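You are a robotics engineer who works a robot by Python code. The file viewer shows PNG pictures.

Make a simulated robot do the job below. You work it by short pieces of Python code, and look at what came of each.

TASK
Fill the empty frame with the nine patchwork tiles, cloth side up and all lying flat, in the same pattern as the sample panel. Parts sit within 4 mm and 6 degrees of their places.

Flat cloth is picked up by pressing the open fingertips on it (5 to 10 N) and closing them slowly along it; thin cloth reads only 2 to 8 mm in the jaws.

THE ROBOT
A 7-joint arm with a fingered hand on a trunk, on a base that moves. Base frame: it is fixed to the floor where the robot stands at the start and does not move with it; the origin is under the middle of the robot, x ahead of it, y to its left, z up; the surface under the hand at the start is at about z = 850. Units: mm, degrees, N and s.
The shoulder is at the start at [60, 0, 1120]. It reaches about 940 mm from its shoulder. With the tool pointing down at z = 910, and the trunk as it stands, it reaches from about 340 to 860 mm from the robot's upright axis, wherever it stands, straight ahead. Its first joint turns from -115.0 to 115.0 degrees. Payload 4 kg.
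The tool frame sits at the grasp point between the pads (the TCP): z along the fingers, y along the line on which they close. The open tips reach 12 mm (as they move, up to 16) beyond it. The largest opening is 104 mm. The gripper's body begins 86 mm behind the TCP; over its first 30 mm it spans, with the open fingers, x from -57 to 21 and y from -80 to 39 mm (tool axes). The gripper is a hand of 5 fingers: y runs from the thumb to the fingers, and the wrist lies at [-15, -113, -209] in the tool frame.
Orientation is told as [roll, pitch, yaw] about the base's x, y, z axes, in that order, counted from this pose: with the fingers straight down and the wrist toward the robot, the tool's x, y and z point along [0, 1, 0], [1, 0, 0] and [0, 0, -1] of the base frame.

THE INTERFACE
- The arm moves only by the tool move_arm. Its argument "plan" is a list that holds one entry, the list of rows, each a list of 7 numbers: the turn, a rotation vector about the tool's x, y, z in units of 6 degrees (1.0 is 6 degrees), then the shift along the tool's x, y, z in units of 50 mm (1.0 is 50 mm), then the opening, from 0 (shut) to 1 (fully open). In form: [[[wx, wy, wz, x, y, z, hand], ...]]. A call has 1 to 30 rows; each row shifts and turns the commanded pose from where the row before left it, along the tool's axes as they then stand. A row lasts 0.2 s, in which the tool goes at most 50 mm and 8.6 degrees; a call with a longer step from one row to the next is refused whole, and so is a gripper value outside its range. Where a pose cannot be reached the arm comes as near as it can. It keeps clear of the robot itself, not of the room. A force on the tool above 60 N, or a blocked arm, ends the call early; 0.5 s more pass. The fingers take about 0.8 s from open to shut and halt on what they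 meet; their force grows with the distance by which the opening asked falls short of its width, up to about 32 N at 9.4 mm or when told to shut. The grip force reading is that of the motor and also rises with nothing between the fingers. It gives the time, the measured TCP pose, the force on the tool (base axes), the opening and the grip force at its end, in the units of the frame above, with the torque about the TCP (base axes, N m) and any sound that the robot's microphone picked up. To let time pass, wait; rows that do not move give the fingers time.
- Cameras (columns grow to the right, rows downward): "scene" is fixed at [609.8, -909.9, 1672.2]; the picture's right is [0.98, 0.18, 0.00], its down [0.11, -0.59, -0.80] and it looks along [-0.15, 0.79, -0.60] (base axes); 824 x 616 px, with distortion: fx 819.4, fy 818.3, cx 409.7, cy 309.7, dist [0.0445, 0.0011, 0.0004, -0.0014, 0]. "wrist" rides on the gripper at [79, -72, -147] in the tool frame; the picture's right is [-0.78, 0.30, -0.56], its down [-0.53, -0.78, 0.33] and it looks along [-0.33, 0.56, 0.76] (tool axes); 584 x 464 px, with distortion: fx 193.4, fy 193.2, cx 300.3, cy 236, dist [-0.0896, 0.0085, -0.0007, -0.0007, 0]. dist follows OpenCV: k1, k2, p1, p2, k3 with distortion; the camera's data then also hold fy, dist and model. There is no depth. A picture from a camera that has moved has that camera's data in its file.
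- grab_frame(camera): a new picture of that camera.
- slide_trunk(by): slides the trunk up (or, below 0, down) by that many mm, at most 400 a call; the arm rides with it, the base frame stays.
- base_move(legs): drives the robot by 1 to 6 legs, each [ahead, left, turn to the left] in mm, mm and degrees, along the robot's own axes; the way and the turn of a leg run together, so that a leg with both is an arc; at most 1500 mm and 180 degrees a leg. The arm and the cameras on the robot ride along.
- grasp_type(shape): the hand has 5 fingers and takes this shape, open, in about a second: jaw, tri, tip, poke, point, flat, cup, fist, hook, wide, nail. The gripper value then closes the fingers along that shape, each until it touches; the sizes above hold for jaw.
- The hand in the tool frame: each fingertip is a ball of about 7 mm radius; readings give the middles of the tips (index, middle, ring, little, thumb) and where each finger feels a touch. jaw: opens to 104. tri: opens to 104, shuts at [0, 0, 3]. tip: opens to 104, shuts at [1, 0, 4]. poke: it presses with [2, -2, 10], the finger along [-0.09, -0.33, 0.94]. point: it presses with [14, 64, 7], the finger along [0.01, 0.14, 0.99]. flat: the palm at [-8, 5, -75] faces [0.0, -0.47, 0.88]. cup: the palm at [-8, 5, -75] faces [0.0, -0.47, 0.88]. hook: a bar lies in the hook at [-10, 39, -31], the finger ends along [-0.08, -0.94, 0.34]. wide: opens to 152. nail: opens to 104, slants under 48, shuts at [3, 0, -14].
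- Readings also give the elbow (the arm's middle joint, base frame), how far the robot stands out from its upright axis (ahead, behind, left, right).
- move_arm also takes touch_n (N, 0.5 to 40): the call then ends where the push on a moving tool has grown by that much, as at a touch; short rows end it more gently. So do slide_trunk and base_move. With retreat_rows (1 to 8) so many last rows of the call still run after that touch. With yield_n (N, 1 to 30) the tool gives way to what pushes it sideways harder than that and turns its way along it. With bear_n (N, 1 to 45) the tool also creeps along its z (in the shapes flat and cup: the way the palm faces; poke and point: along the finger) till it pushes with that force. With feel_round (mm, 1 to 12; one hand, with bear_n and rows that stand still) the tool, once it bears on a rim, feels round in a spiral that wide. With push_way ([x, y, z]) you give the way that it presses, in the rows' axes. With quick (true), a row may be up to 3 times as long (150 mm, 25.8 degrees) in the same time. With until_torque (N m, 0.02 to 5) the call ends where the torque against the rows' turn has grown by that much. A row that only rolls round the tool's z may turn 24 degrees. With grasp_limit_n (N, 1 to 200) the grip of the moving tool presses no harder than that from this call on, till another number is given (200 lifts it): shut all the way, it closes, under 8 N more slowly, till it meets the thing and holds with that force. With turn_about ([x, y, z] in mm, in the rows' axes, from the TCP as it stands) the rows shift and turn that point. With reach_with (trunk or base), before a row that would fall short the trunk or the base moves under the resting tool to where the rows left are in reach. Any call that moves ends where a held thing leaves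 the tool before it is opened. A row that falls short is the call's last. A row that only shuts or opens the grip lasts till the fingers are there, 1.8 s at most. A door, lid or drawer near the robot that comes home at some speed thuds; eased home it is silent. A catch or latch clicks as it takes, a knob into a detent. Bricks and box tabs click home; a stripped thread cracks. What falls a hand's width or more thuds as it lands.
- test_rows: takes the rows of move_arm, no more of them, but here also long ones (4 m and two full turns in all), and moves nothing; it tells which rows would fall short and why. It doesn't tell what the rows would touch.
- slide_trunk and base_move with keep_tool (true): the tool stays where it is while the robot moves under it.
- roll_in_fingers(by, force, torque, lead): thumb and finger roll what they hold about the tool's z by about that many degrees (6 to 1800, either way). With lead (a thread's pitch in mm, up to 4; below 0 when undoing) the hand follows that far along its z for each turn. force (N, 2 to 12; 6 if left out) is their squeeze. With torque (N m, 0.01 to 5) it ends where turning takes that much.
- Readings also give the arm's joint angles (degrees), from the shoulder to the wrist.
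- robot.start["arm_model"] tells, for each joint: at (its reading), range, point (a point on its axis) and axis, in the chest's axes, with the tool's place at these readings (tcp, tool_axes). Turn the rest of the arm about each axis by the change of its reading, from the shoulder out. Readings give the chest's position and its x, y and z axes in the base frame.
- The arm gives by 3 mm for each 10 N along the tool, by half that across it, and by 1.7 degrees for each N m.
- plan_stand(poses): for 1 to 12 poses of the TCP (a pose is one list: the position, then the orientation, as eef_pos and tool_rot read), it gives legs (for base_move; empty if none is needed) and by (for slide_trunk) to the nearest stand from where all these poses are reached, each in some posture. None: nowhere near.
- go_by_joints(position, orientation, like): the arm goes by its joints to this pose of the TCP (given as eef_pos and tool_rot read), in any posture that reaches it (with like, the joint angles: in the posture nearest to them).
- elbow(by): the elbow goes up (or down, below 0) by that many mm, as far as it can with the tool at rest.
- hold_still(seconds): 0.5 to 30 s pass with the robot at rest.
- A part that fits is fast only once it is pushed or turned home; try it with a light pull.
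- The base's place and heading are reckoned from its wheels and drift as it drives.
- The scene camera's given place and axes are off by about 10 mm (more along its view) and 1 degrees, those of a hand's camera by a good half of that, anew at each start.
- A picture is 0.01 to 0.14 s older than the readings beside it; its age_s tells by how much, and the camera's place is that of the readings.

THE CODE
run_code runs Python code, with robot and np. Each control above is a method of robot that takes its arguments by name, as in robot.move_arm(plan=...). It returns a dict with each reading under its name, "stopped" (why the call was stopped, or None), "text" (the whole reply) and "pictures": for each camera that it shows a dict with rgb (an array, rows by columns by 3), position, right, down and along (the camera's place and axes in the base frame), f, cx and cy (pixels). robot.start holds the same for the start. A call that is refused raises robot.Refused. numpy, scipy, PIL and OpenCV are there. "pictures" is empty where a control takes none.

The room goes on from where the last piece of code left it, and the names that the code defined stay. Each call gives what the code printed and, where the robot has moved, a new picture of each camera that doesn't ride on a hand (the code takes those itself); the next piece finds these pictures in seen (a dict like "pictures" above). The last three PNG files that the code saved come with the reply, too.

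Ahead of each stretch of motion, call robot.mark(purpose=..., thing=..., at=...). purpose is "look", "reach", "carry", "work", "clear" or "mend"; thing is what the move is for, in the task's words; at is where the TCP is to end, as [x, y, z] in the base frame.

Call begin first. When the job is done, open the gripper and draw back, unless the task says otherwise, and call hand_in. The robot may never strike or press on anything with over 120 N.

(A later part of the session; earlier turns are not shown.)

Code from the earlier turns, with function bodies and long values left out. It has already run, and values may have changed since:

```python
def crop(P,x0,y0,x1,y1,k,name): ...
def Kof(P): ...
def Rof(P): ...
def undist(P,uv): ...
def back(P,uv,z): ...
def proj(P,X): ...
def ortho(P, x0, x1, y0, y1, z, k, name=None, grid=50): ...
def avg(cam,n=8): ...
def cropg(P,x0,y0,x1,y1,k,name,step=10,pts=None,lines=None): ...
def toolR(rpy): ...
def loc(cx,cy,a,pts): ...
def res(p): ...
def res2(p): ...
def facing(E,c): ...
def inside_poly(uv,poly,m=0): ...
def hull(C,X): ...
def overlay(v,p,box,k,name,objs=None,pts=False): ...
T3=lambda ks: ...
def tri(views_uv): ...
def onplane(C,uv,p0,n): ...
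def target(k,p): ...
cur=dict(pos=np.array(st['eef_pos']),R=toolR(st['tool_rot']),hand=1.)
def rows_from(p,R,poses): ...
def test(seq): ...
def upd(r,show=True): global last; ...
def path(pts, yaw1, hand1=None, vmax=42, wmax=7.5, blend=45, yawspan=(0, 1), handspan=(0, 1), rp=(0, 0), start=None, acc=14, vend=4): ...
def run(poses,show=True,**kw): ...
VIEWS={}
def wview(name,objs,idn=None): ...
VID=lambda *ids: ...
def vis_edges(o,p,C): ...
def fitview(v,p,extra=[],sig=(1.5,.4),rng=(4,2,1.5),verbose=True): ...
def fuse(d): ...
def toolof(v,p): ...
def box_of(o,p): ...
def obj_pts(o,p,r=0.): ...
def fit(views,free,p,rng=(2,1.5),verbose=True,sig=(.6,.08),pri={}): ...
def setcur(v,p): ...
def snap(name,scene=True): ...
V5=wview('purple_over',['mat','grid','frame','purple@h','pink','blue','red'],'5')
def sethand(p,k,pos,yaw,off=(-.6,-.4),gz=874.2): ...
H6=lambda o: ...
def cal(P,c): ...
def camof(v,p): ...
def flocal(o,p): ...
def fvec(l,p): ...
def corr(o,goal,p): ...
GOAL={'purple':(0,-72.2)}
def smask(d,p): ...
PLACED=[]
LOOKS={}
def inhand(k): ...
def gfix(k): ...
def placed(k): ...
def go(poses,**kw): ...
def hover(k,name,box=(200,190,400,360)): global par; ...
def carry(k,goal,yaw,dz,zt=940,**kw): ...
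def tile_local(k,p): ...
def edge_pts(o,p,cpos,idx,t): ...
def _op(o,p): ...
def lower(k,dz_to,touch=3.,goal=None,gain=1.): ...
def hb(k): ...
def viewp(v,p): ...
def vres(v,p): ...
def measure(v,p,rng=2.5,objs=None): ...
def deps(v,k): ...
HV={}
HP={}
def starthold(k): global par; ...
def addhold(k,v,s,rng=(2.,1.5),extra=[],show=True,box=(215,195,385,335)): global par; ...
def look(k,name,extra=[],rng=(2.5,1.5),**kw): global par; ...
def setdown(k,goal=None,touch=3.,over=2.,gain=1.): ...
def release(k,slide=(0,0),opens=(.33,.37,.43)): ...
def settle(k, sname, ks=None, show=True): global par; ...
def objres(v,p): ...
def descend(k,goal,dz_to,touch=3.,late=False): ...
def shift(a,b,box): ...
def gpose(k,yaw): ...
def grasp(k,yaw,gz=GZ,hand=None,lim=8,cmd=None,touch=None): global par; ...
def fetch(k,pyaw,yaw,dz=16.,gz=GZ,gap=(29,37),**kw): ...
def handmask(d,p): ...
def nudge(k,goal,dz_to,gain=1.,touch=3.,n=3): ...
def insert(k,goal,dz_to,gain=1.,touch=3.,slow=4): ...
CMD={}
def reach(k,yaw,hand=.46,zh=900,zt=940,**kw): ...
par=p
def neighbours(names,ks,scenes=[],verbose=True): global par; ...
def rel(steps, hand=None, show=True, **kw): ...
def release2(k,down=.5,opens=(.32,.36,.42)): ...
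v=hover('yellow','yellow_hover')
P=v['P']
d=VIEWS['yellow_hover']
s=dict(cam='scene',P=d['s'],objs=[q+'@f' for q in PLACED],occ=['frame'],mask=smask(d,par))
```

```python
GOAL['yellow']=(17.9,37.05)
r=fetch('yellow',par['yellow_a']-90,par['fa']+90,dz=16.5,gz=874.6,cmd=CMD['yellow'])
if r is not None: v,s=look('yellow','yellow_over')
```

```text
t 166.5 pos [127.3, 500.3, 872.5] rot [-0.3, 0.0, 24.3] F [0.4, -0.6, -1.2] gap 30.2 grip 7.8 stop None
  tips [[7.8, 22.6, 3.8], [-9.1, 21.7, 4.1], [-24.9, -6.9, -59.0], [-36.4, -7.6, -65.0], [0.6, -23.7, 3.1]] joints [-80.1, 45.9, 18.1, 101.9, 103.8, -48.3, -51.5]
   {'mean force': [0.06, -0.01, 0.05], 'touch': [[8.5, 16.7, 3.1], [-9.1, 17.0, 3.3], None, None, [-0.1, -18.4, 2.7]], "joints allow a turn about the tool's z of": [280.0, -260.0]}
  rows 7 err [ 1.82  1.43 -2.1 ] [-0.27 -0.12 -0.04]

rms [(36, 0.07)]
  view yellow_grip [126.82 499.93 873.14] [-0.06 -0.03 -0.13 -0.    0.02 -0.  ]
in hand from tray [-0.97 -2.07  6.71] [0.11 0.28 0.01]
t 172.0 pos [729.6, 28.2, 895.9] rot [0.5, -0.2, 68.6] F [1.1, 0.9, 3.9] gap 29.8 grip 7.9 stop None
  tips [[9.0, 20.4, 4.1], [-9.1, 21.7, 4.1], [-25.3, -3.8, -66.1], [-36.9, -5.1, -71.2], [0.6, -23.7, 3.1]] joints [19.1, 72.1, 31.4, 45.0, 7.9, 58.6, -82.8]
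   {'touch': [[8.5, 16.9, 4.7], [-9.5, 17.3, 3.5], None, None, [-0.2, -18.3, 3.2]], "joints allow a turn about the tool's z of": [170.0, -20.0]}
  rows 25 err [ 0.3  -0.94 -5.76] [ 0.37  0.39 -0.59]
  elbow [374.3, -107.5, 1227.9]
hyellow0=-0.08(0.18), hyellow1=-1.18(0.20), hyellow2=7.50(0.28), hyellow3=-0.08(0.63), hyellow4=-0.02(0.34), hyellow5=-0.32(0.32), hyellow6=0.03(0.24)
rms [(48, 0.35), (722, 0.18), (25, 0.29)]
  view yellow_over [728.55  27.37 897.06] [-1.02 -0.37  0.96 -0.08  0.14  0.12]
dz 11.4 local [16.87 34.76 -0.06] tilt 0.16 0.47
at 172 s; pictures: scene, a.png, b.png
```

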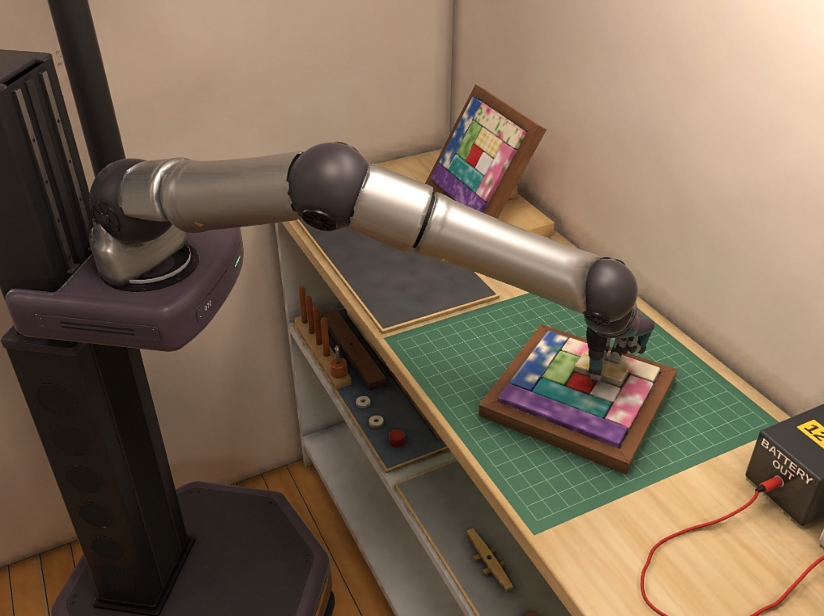

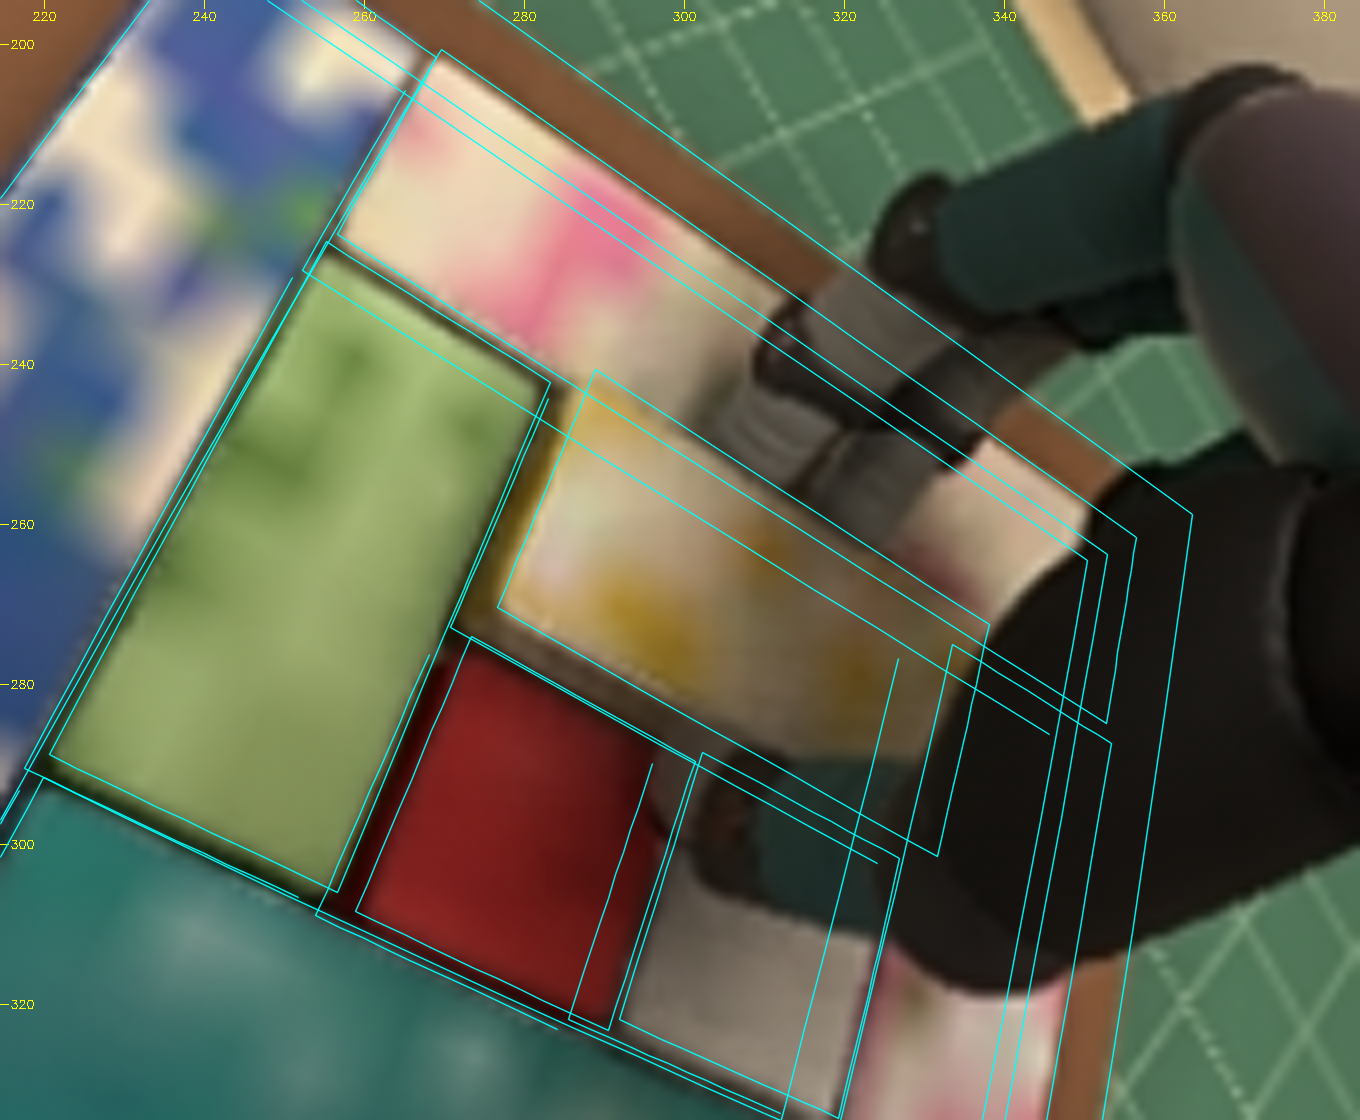

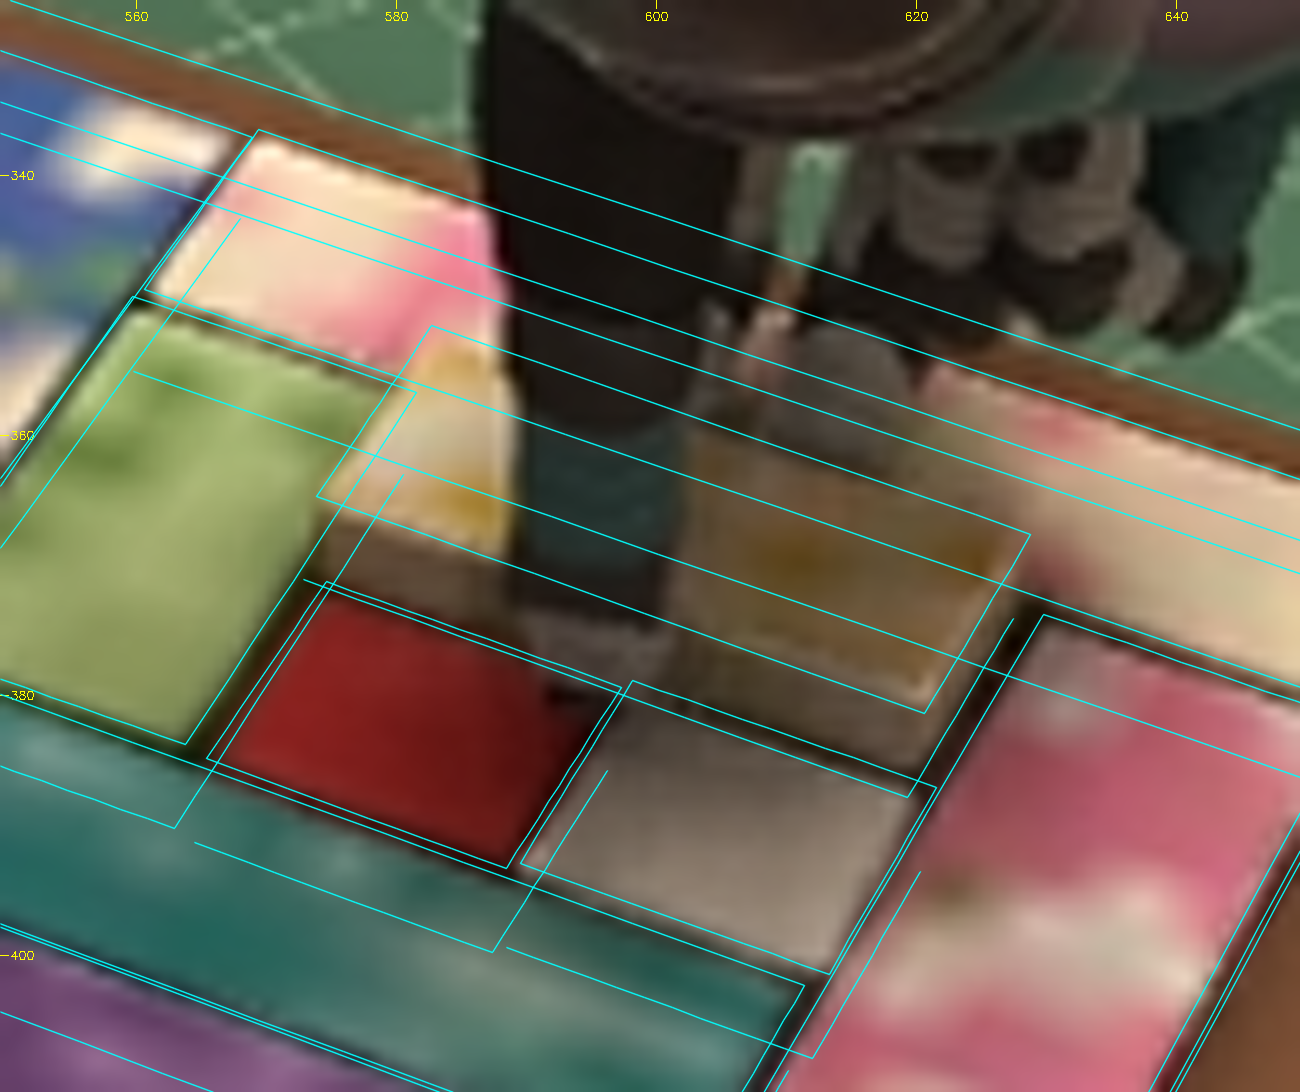

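```python
k='yellow'
print(r['text'])
g=robot.grab_frame(camera='wrist'); print({a:b for a,b in g.items() if a not in('pictures','text')})
HV[k]=[]
HP[k]={'hyellow0':(-.6,.8),'hyellow1':(-1.,.8),'hyellow2':(7.1,.6),'hyellow3':(0,2.5),'hyellow4':(.2,2.),'hyellow5':(0.,1.5)}
par.pop('hyellow6',None)
v,s=LOOKS['yellow_over']
addhold(k,v,s,rng=(2.,1.5),show=False)
cropg(v['P'],235,215,365,335,10,'a.png')
cropg(s['P'],560,340,640,410,16,'b.png')
cropg(VIEWS['yellow_hover']['s'],560,340,640,410,16,'c.png')
```

```text
time_s: 172.0
eef_pos: [729.6, 28.2, 895.9]
tool_rot: [0.5, -0.2, 68.6]
wrist_force: [1.1, 0.9, 3.9]
moment: [-0.07, 0.01, -0.02]
finger_gap: 29.8
grip_force: 7.9
shape: tri
fingertips: [[9.0, 20.4, 4.1], [-9.1, 21.7, 4.1], [-25.3, -3.8, -66.1], [-36.9, -5.1, -71.2], [0.6, -23.7, 3.1]]
touch: [[8.5, 16.9, 4.7], [-9.5, 17.3, 3.5], -, -, [-0.2, -18.3, 3.2]]
joint angles: [19.1, 72.1, 31.4, 45.0, 7.9, 58.6, -82.8]
elbow: [374.3, -107.5, 1227.9]
joints allow a turn about the tool's z of: [170.0, -20.0]
trunk travel left (down, up): [-704.0, 286.0]
robot x, y, heading: [-1.4, 1.2, -0.1]
stands out: [796.0, 276.0, 276.0, 276.0]
chest position: [2.5, 1.2, 1123.6]
chest axes: [[1.0, 0.0001, -0.0021], [-0.0001, 1.0, -0.0003], [0.0021, 0.0003, 1.0]]
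{'stopped': None, 'taken': ''}
hyellow0=0.00(0.25), hyellow1=-0.97(0.31), hyellow2=7.86(0.40), hyellow3=0.51(0.88), hyellow4=-0.71(0.80), hyellow5=-0.51(0.68)
rms [(725, 0.18), (32, 0.23)]
  view yellow_over [728.55  27.36 897.05] [-1.02 -0.38  0.95 -0.08  0.14  0.11]
dz 11.03 local [16.79 34.96  0.14] tilt -0.43 -0.22
at 172 s; pictures: a.png, b.png, c.png
```

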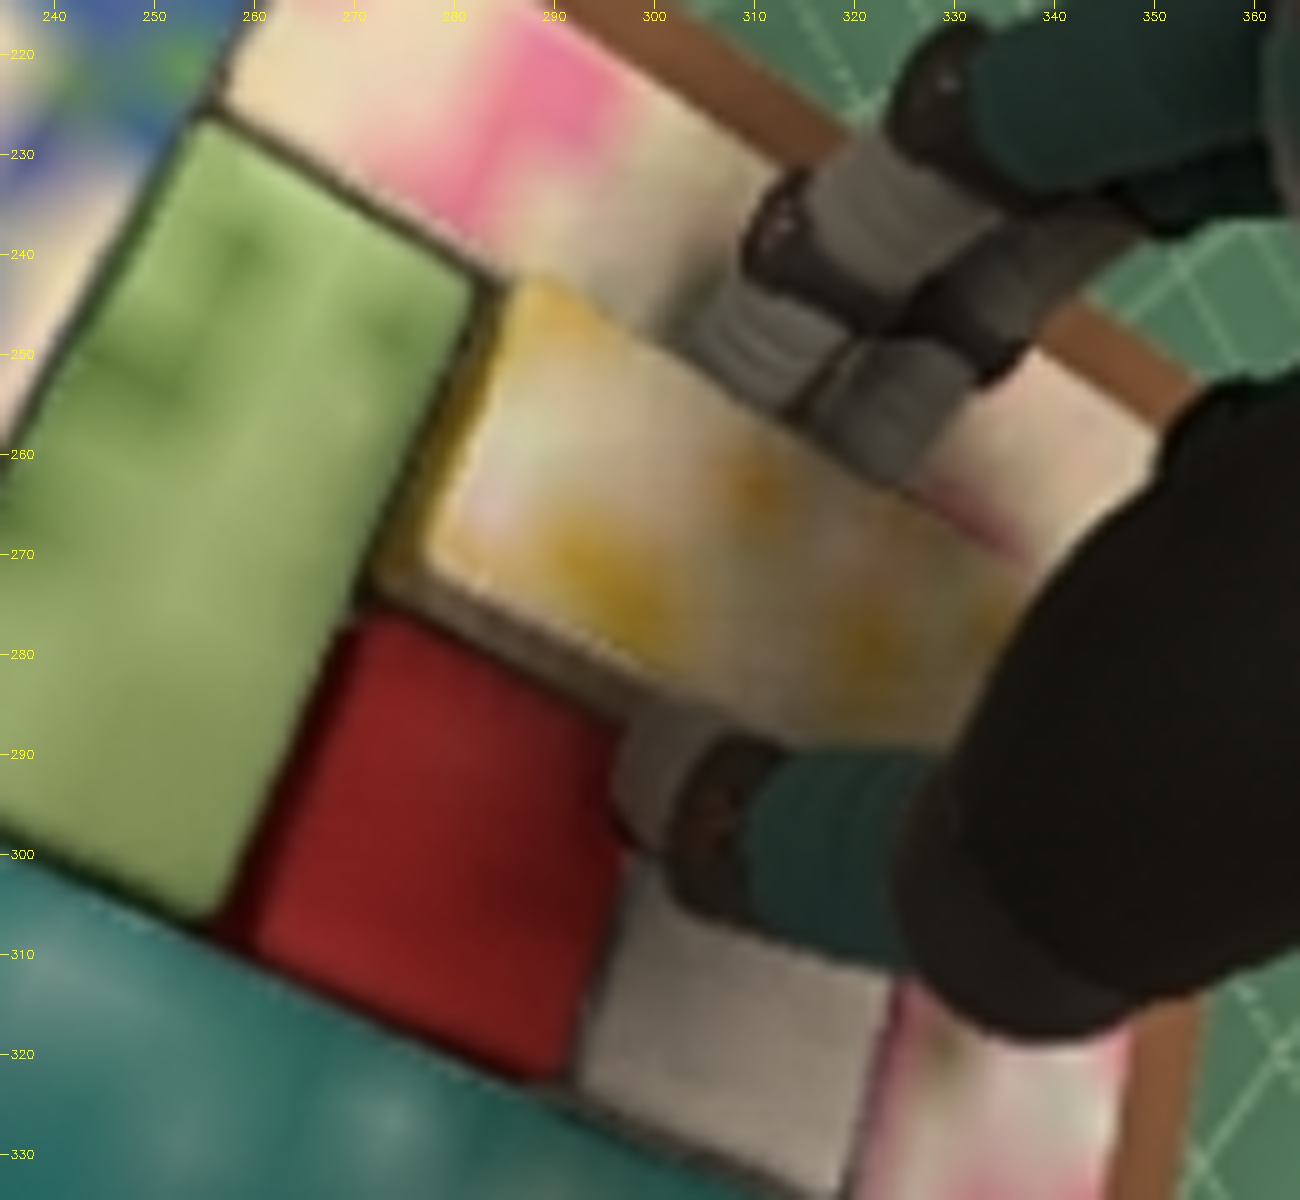

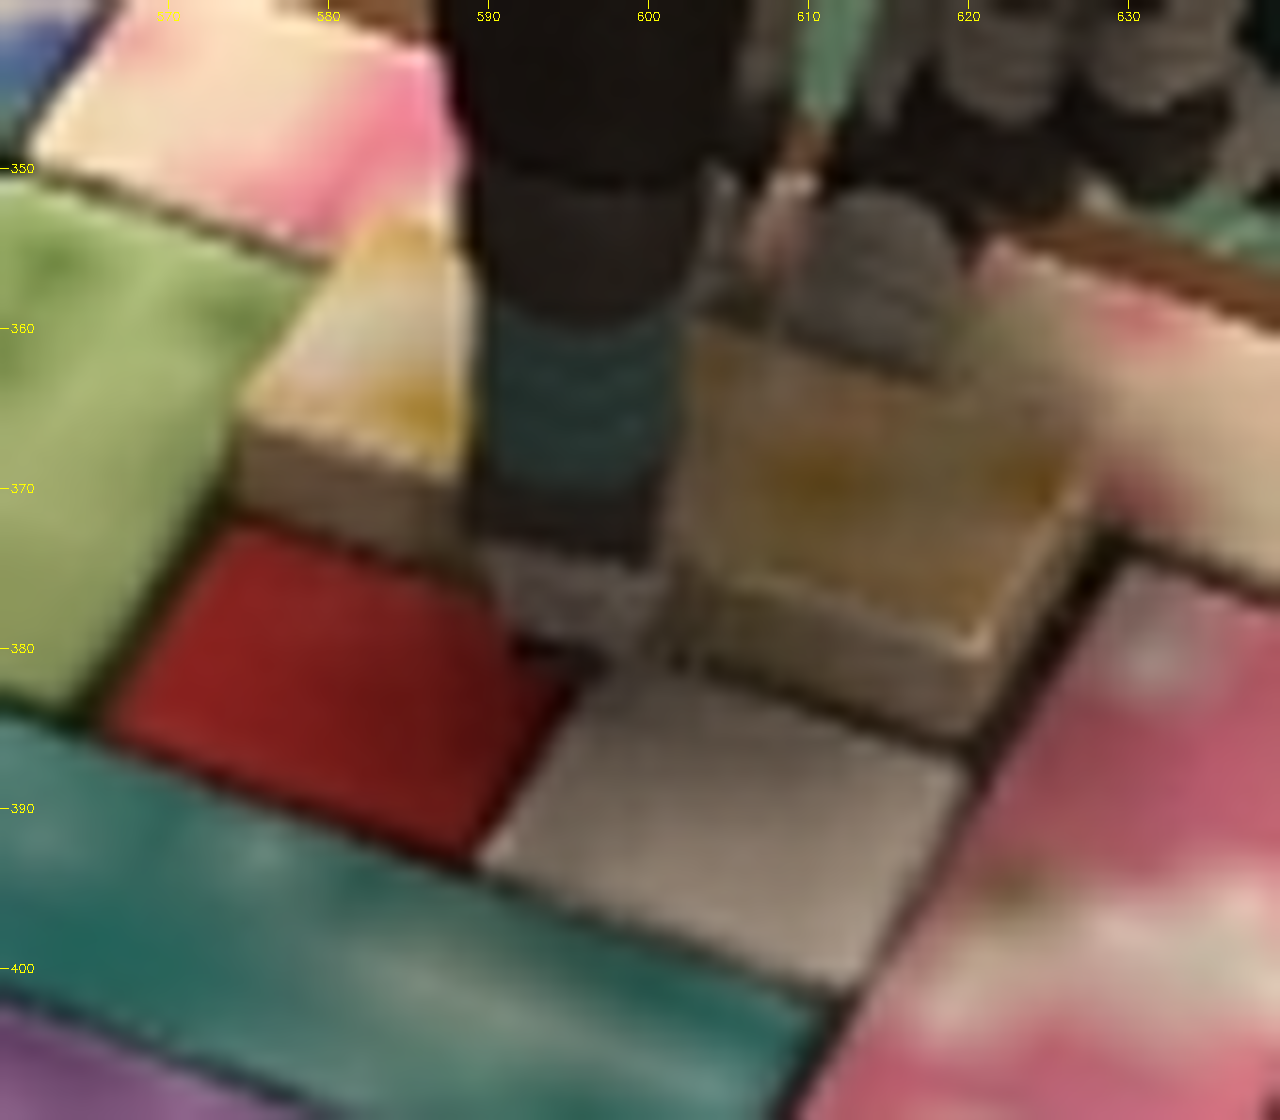

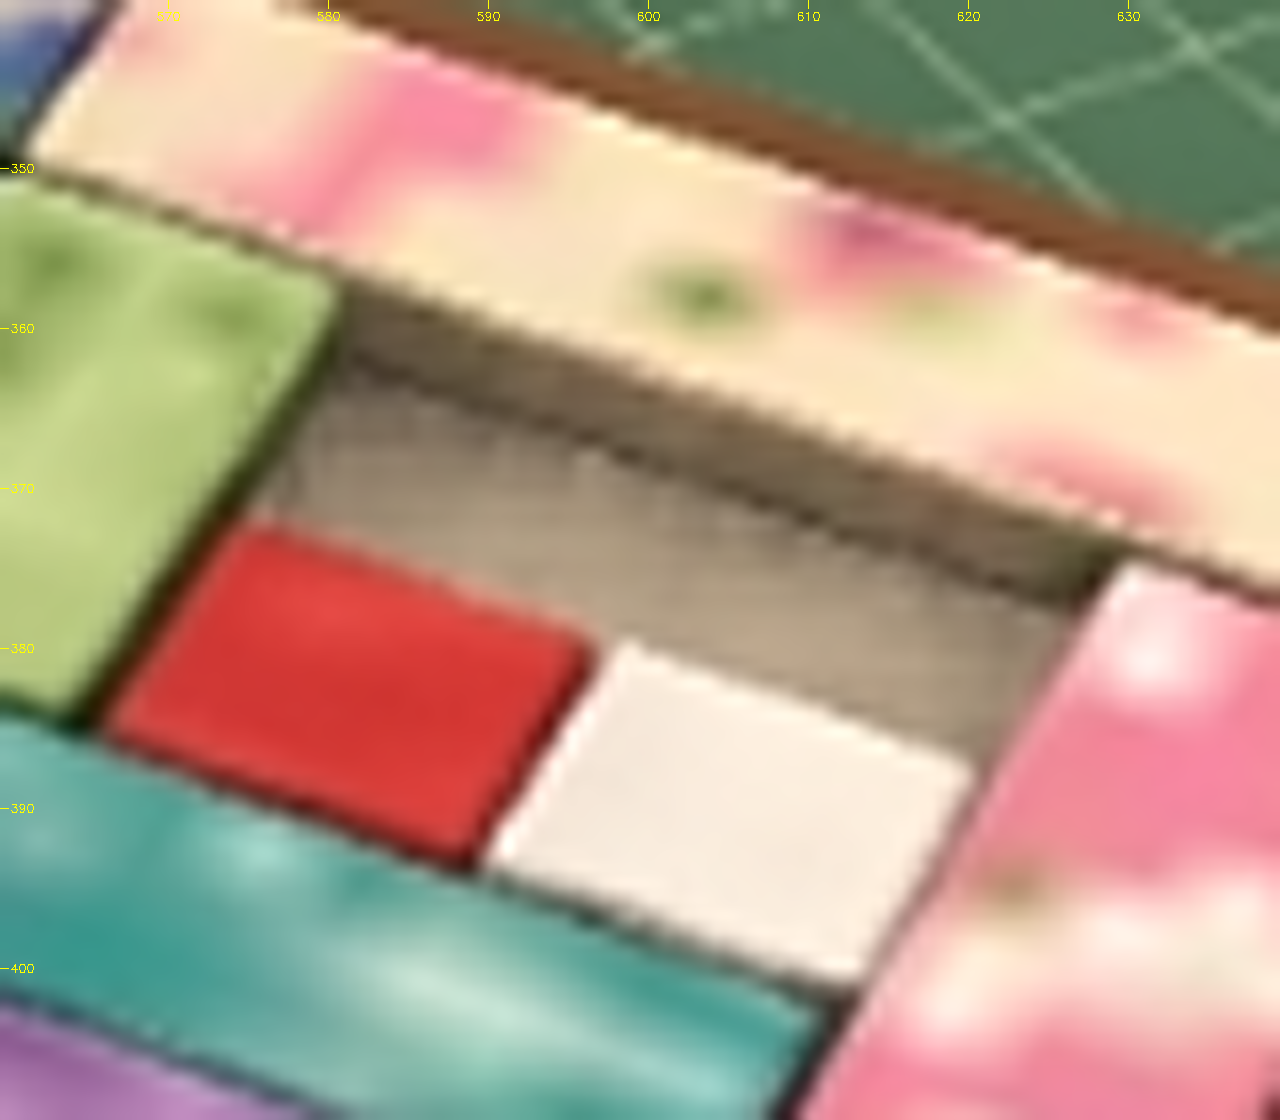

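```python
HV[k]=[]
v,s=look('yellow','yellow_over1b',show=False)
robot.mark(purpose='carry',thing='yellow patchwork tile',at=[730.5,29.5,896.])
e=corr('yellow@h',GOAL['yellow'],par)*[.7,.7,1]
r=rel([(0,0,1.2,0),(e[0]*.6,e[1]*.6,.3,e[2]*.6),(e[0]*.4,e[1]*.4,0,e[2]*.4)],hand=0.)
HV[k]=[]
v,s=look('yellow','yellow_over2')
```

```text
hyellow0=0.26(0.23), hyellow1=-0.80(0.30), hyellow2=7.87(0.40), hyellow3=1.10(0.89), hyellow4=-0.87(0.82), hyellow5=-0.97(0.65)
rms [(729, 0.19), (25, 0.27)]
  view yellow_over1b [728.56  27.36 897.06] [-1.01 -0.37  0.96 -0.08  0.14  0.11]
dz 11.03 local [16.53 35.14  0.59] tilt -1.02 -0.37
yellow@h local [16.53 35.14  0.59] error to fix [ 1.37  1.91 -0.59]
t 173.7 pos [729.1, 27.3, 897.0] rot [0.6, 0.1, 68.2] F [-0.7, 0.6, 0.4] gap 29.5 grip 7.8 stop None
  tips [[9.0, 20.4, 4.1], [-9.0, 21.5, 3.3], [-25.3, -3.8, -66.1], [-36.9, -5.1, -71.2], [0.6, -23.7, 3.1]] joints [19.0, 71.8, 31.2, 45.2, 7.9, 58.3, -82.2]
   {'touch': [[9.5, 16.7, 4.4], [-8.8, 16.8, 3.1], None, None, [-0.7, -19.4, 3.5]], "joints allow a turn about the tool's z of": [170.0, -20.0]}
  rows 3 err [-0.83 -0.97 -1.56] [-0.12  0.17 -0.01]
hyellow0=-0.08(0.24), hyellow1=-0.55(0.32), hyellow2=7.26(0.41), hyellow3=-2.20(0.98), hyellow4=-2.45(0.85), hyellow5=-1.59(0.67)
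rms [(722, 0.19), (27, 0.49)]
  view yellow_over2 [728.93  27.71 898.24] [-0.75  0.53 -0.27 -0.08  0.01  0.  ]
dz 12.83 local [17.1  35.82  0.64] tilt 2.12 -1.94
at 174 s; pictures: scene, a.png, b.png
```

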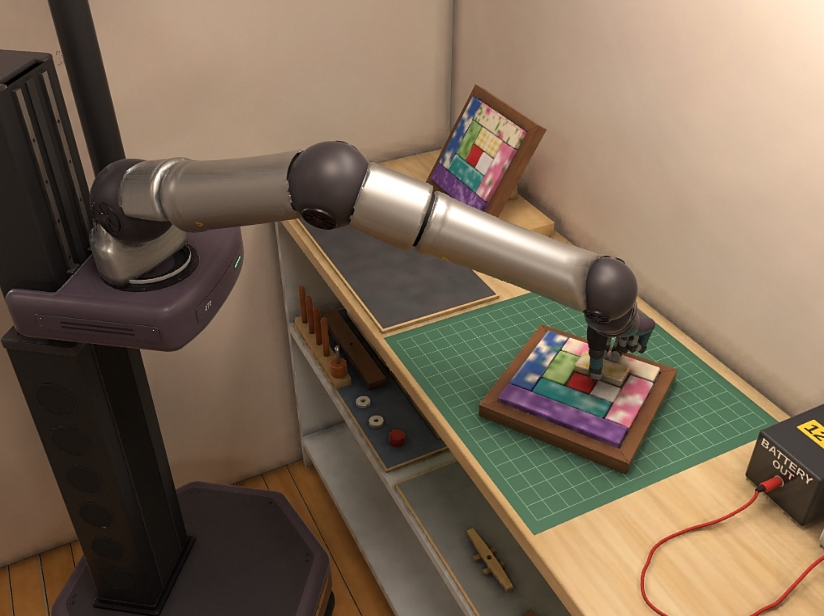

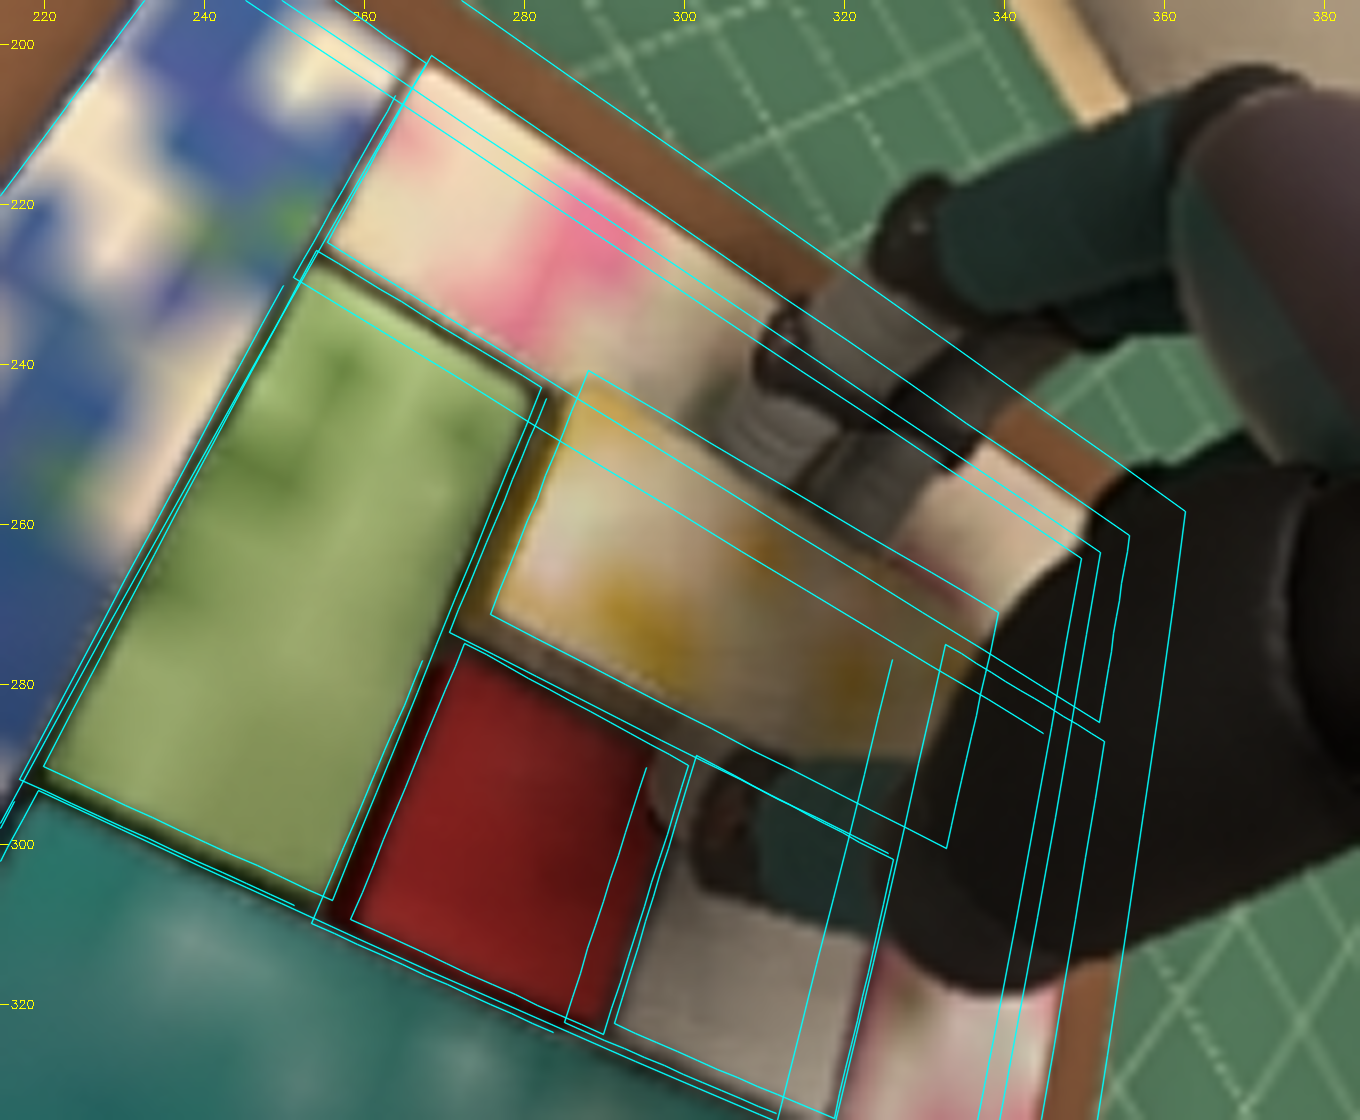

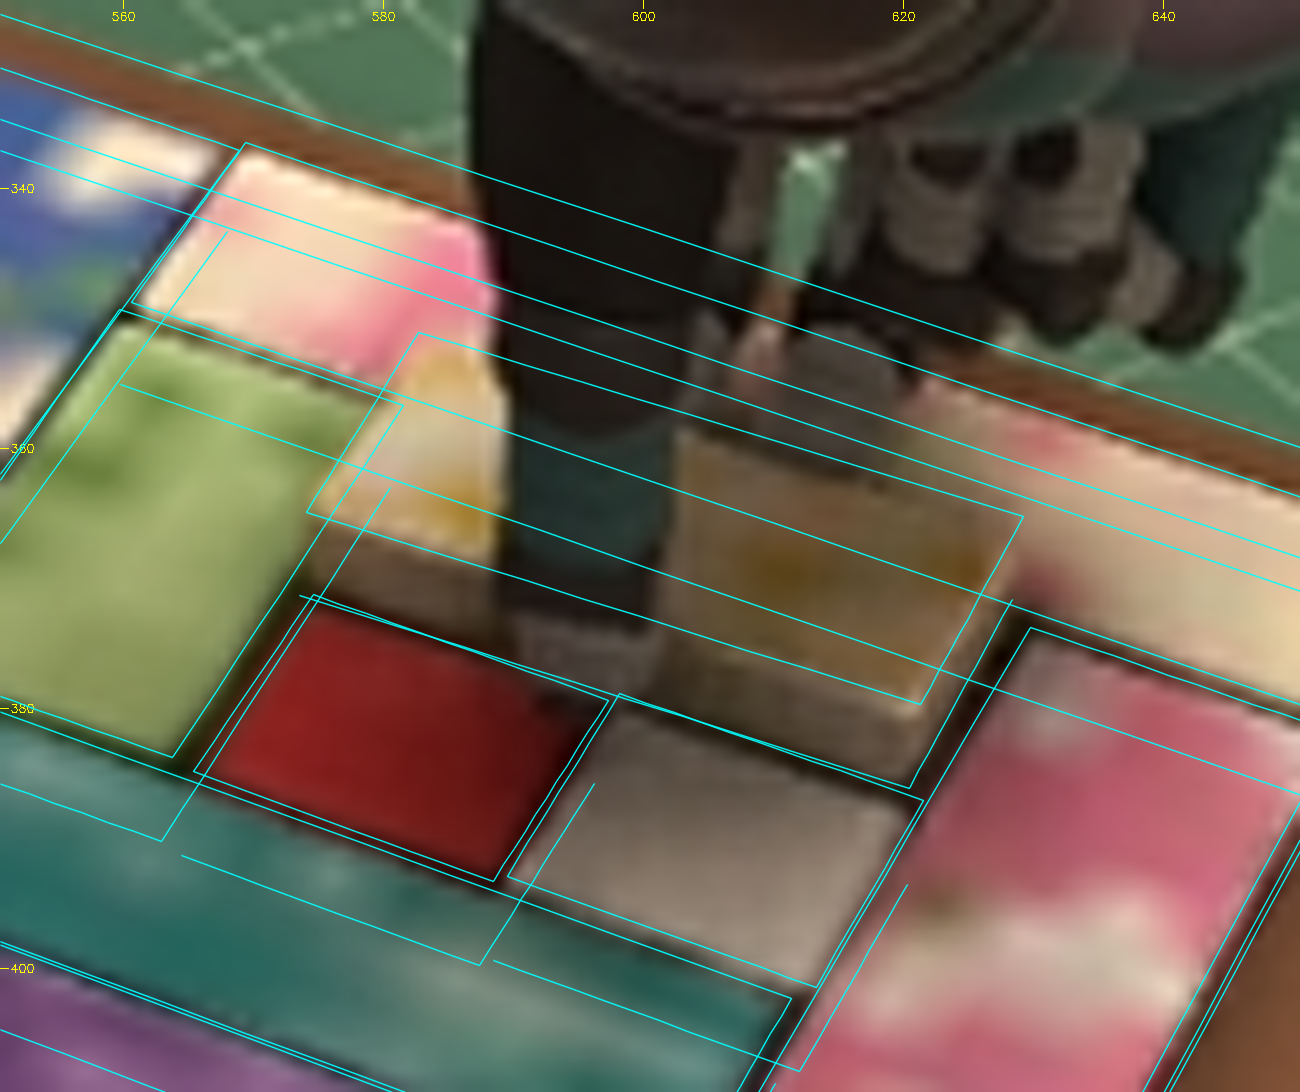

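```python
overlay(v,par,(0,0,584,464),2,'a.png',objs=['mat','grid','frame'])
print(V5['skip'])
```

```text
[('frame', 4), ('frame', 5), ('frame', 6), ('frame', 7)]
at 174 s; pictures: a.png
```

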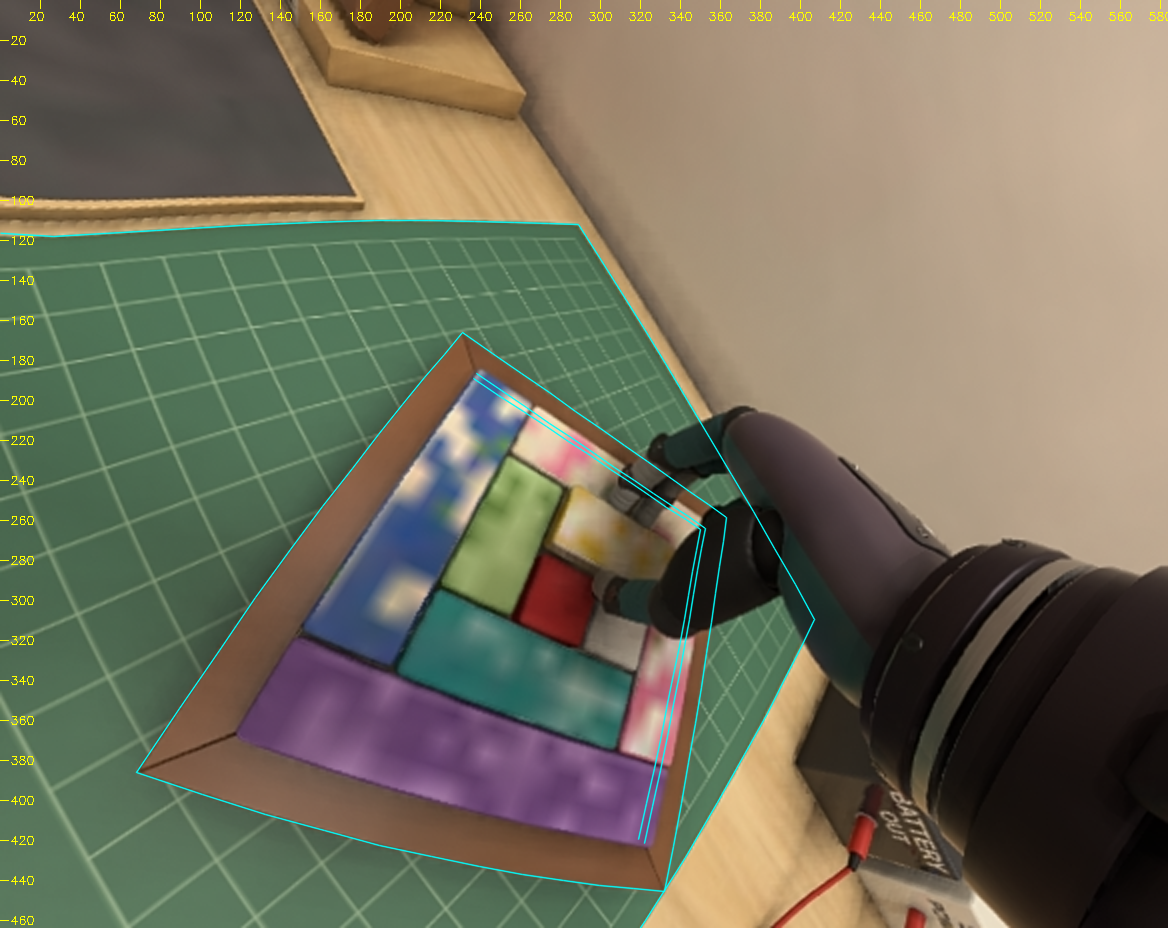

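```python
pl=[q+'@f' for q in PLACED]
def framefit(name):
    v,s=LOOKS[name]; v0=dict(v); v0['objs']=['mat','grid','frame']; v0['occ']=pl+([v['hold'][0]+'@h'] if 'hold' in v else [])
    d=VIEWS[name]; s0=dict(cam='scene',P=d['s'],objs=['frame'],occ=pl,mask=smask(d,par),skip=list(V5['skip']))
    return fit([v0,s0],VID(v['id'])+['fx','fy','fa'],par,rng=(2,1.5),sig=(1.,.2),pri={'fx':(par['fx'],3),'fy':(par['fy'],3),'fa':(par['fa'],2)})
for n in ['teal_over3','teal_rel','yellow_over1b','yellow_over2']:
    q=framefit(n)
print(par['fx'],par['fy'],par['fa'])
```

```text
fx=699.96(0.10), fy=-0.39(0.10), fa=-20.73(0.05)
rms [(696, 0.08), (107, 0.11)]
  view teal_over3 [686.71 -33.81 899.34] [ 0.08  0.67  0.14 -0.1  -0.04  0.01]
fx=699.99(0.10), fy=-0.41(0.10), fa=-20.75(0.05)
rms [(690, 0.08), (107, 0.12)]
  view teal_rel [687.05 -33.8  896.89] [-0.88  0.66  0.24 -0.05  0.05  0.05]
fx=700.18(0.10), fy=-0.33(0.09), fa=-20.94(0.04)
rms [(688, 0.17), (136, 0.18)]
  view yellow_over1b [728.74  27.21 897.04] [-0.83 -0.53  0.94 -0.05  0.15  0.03]
fx=700.18(0.10), fy=-0.36(0.09), fa=-20.92(0.04)
rms [(689, 0.16), (136, 0.17)]
  view yellow_over2 [729.12  27.52 898.22] [-0.57  0.34 -0.29 -0.04  0.02 -0.07]
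700.0254167731517 -0.22552279107109682 -20.813043749649925
at 174 s; pictures: none, as the robot has not moved
```

```python
e=fvec((0.7,1.6),par)
r=rel([(e[0]*.6,e[1]*.6,0,0),(e[0]*.4,e[1]*.4,0,0)],hand=0.)
HP[k]={'hyellow0':(-.1,.4),'hyellow1':(-1.,.4),'hyellow2':(6.9,.3),'hyellow3':(0,1.),'hyellow4':(.1,.7),'hyellow5':(-.7,.7)}
HV[k]=[]
v,s=look('yellow','yellow_over3')
print(np.round((np.array(cur['pos'][:2])-[par['fx'],par['fy']])@np.array([fvec((1,0),par),fvec((0,1),par)]).T,2),cur['rpy'])
cropg(s['P'],560,340,640,410,16,'c.png')
```

```text
t 174.4 pos [729.6, 29.8, 897.6] rot [0.6, 0.1, 68.2] F [0.0, 0.8, 0.3] gap 29.5 grip 8.3 stop None
  tips [[9.0, 20.4, 4.1], [-9.0, 21.5, 3.3], [-25.3, -3.8, -66.1], [-36.9, -5.1, -71.2], [0.6, -23.7, 3.1]] joints [18.8, 71.9, 31.2, 44.9, 7.9, 58.4, -82.0]
   {'touch': [[8.9, 16.8, 4.0], [-9.0, 17.1, 3.6], None, None, [1.1, -19.4, 2.9]], "joints allow a turn about the tool's z of": [170.0, -20.0]}
  rows 2 err [-0.56  0.85 -0.64] [-0.01  0.07 -0.08]
hyellow0=0.19(0.20), hyellow1=-1.21(0.23), hyellow2=7.28(0.24), hyellow3=-0.51(0.72), hyellow4=-0.72(0.51), hyellow5=-1.13(0.47)
rms [(735, 0.17), (32, 0.22)]
  view yellow_over3 [729.65  29.09 898.39] [-0.24 -0.53  0.84 -0.08  0.07  0.07]
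dz 12.95 local [17.   36.71  0.21] tilt 0.45 -0.18
[17.28 37.93] [ 0.55  0.06 68.27]
at 174 s; pictures: scene, a.png, b.png, c.png
```

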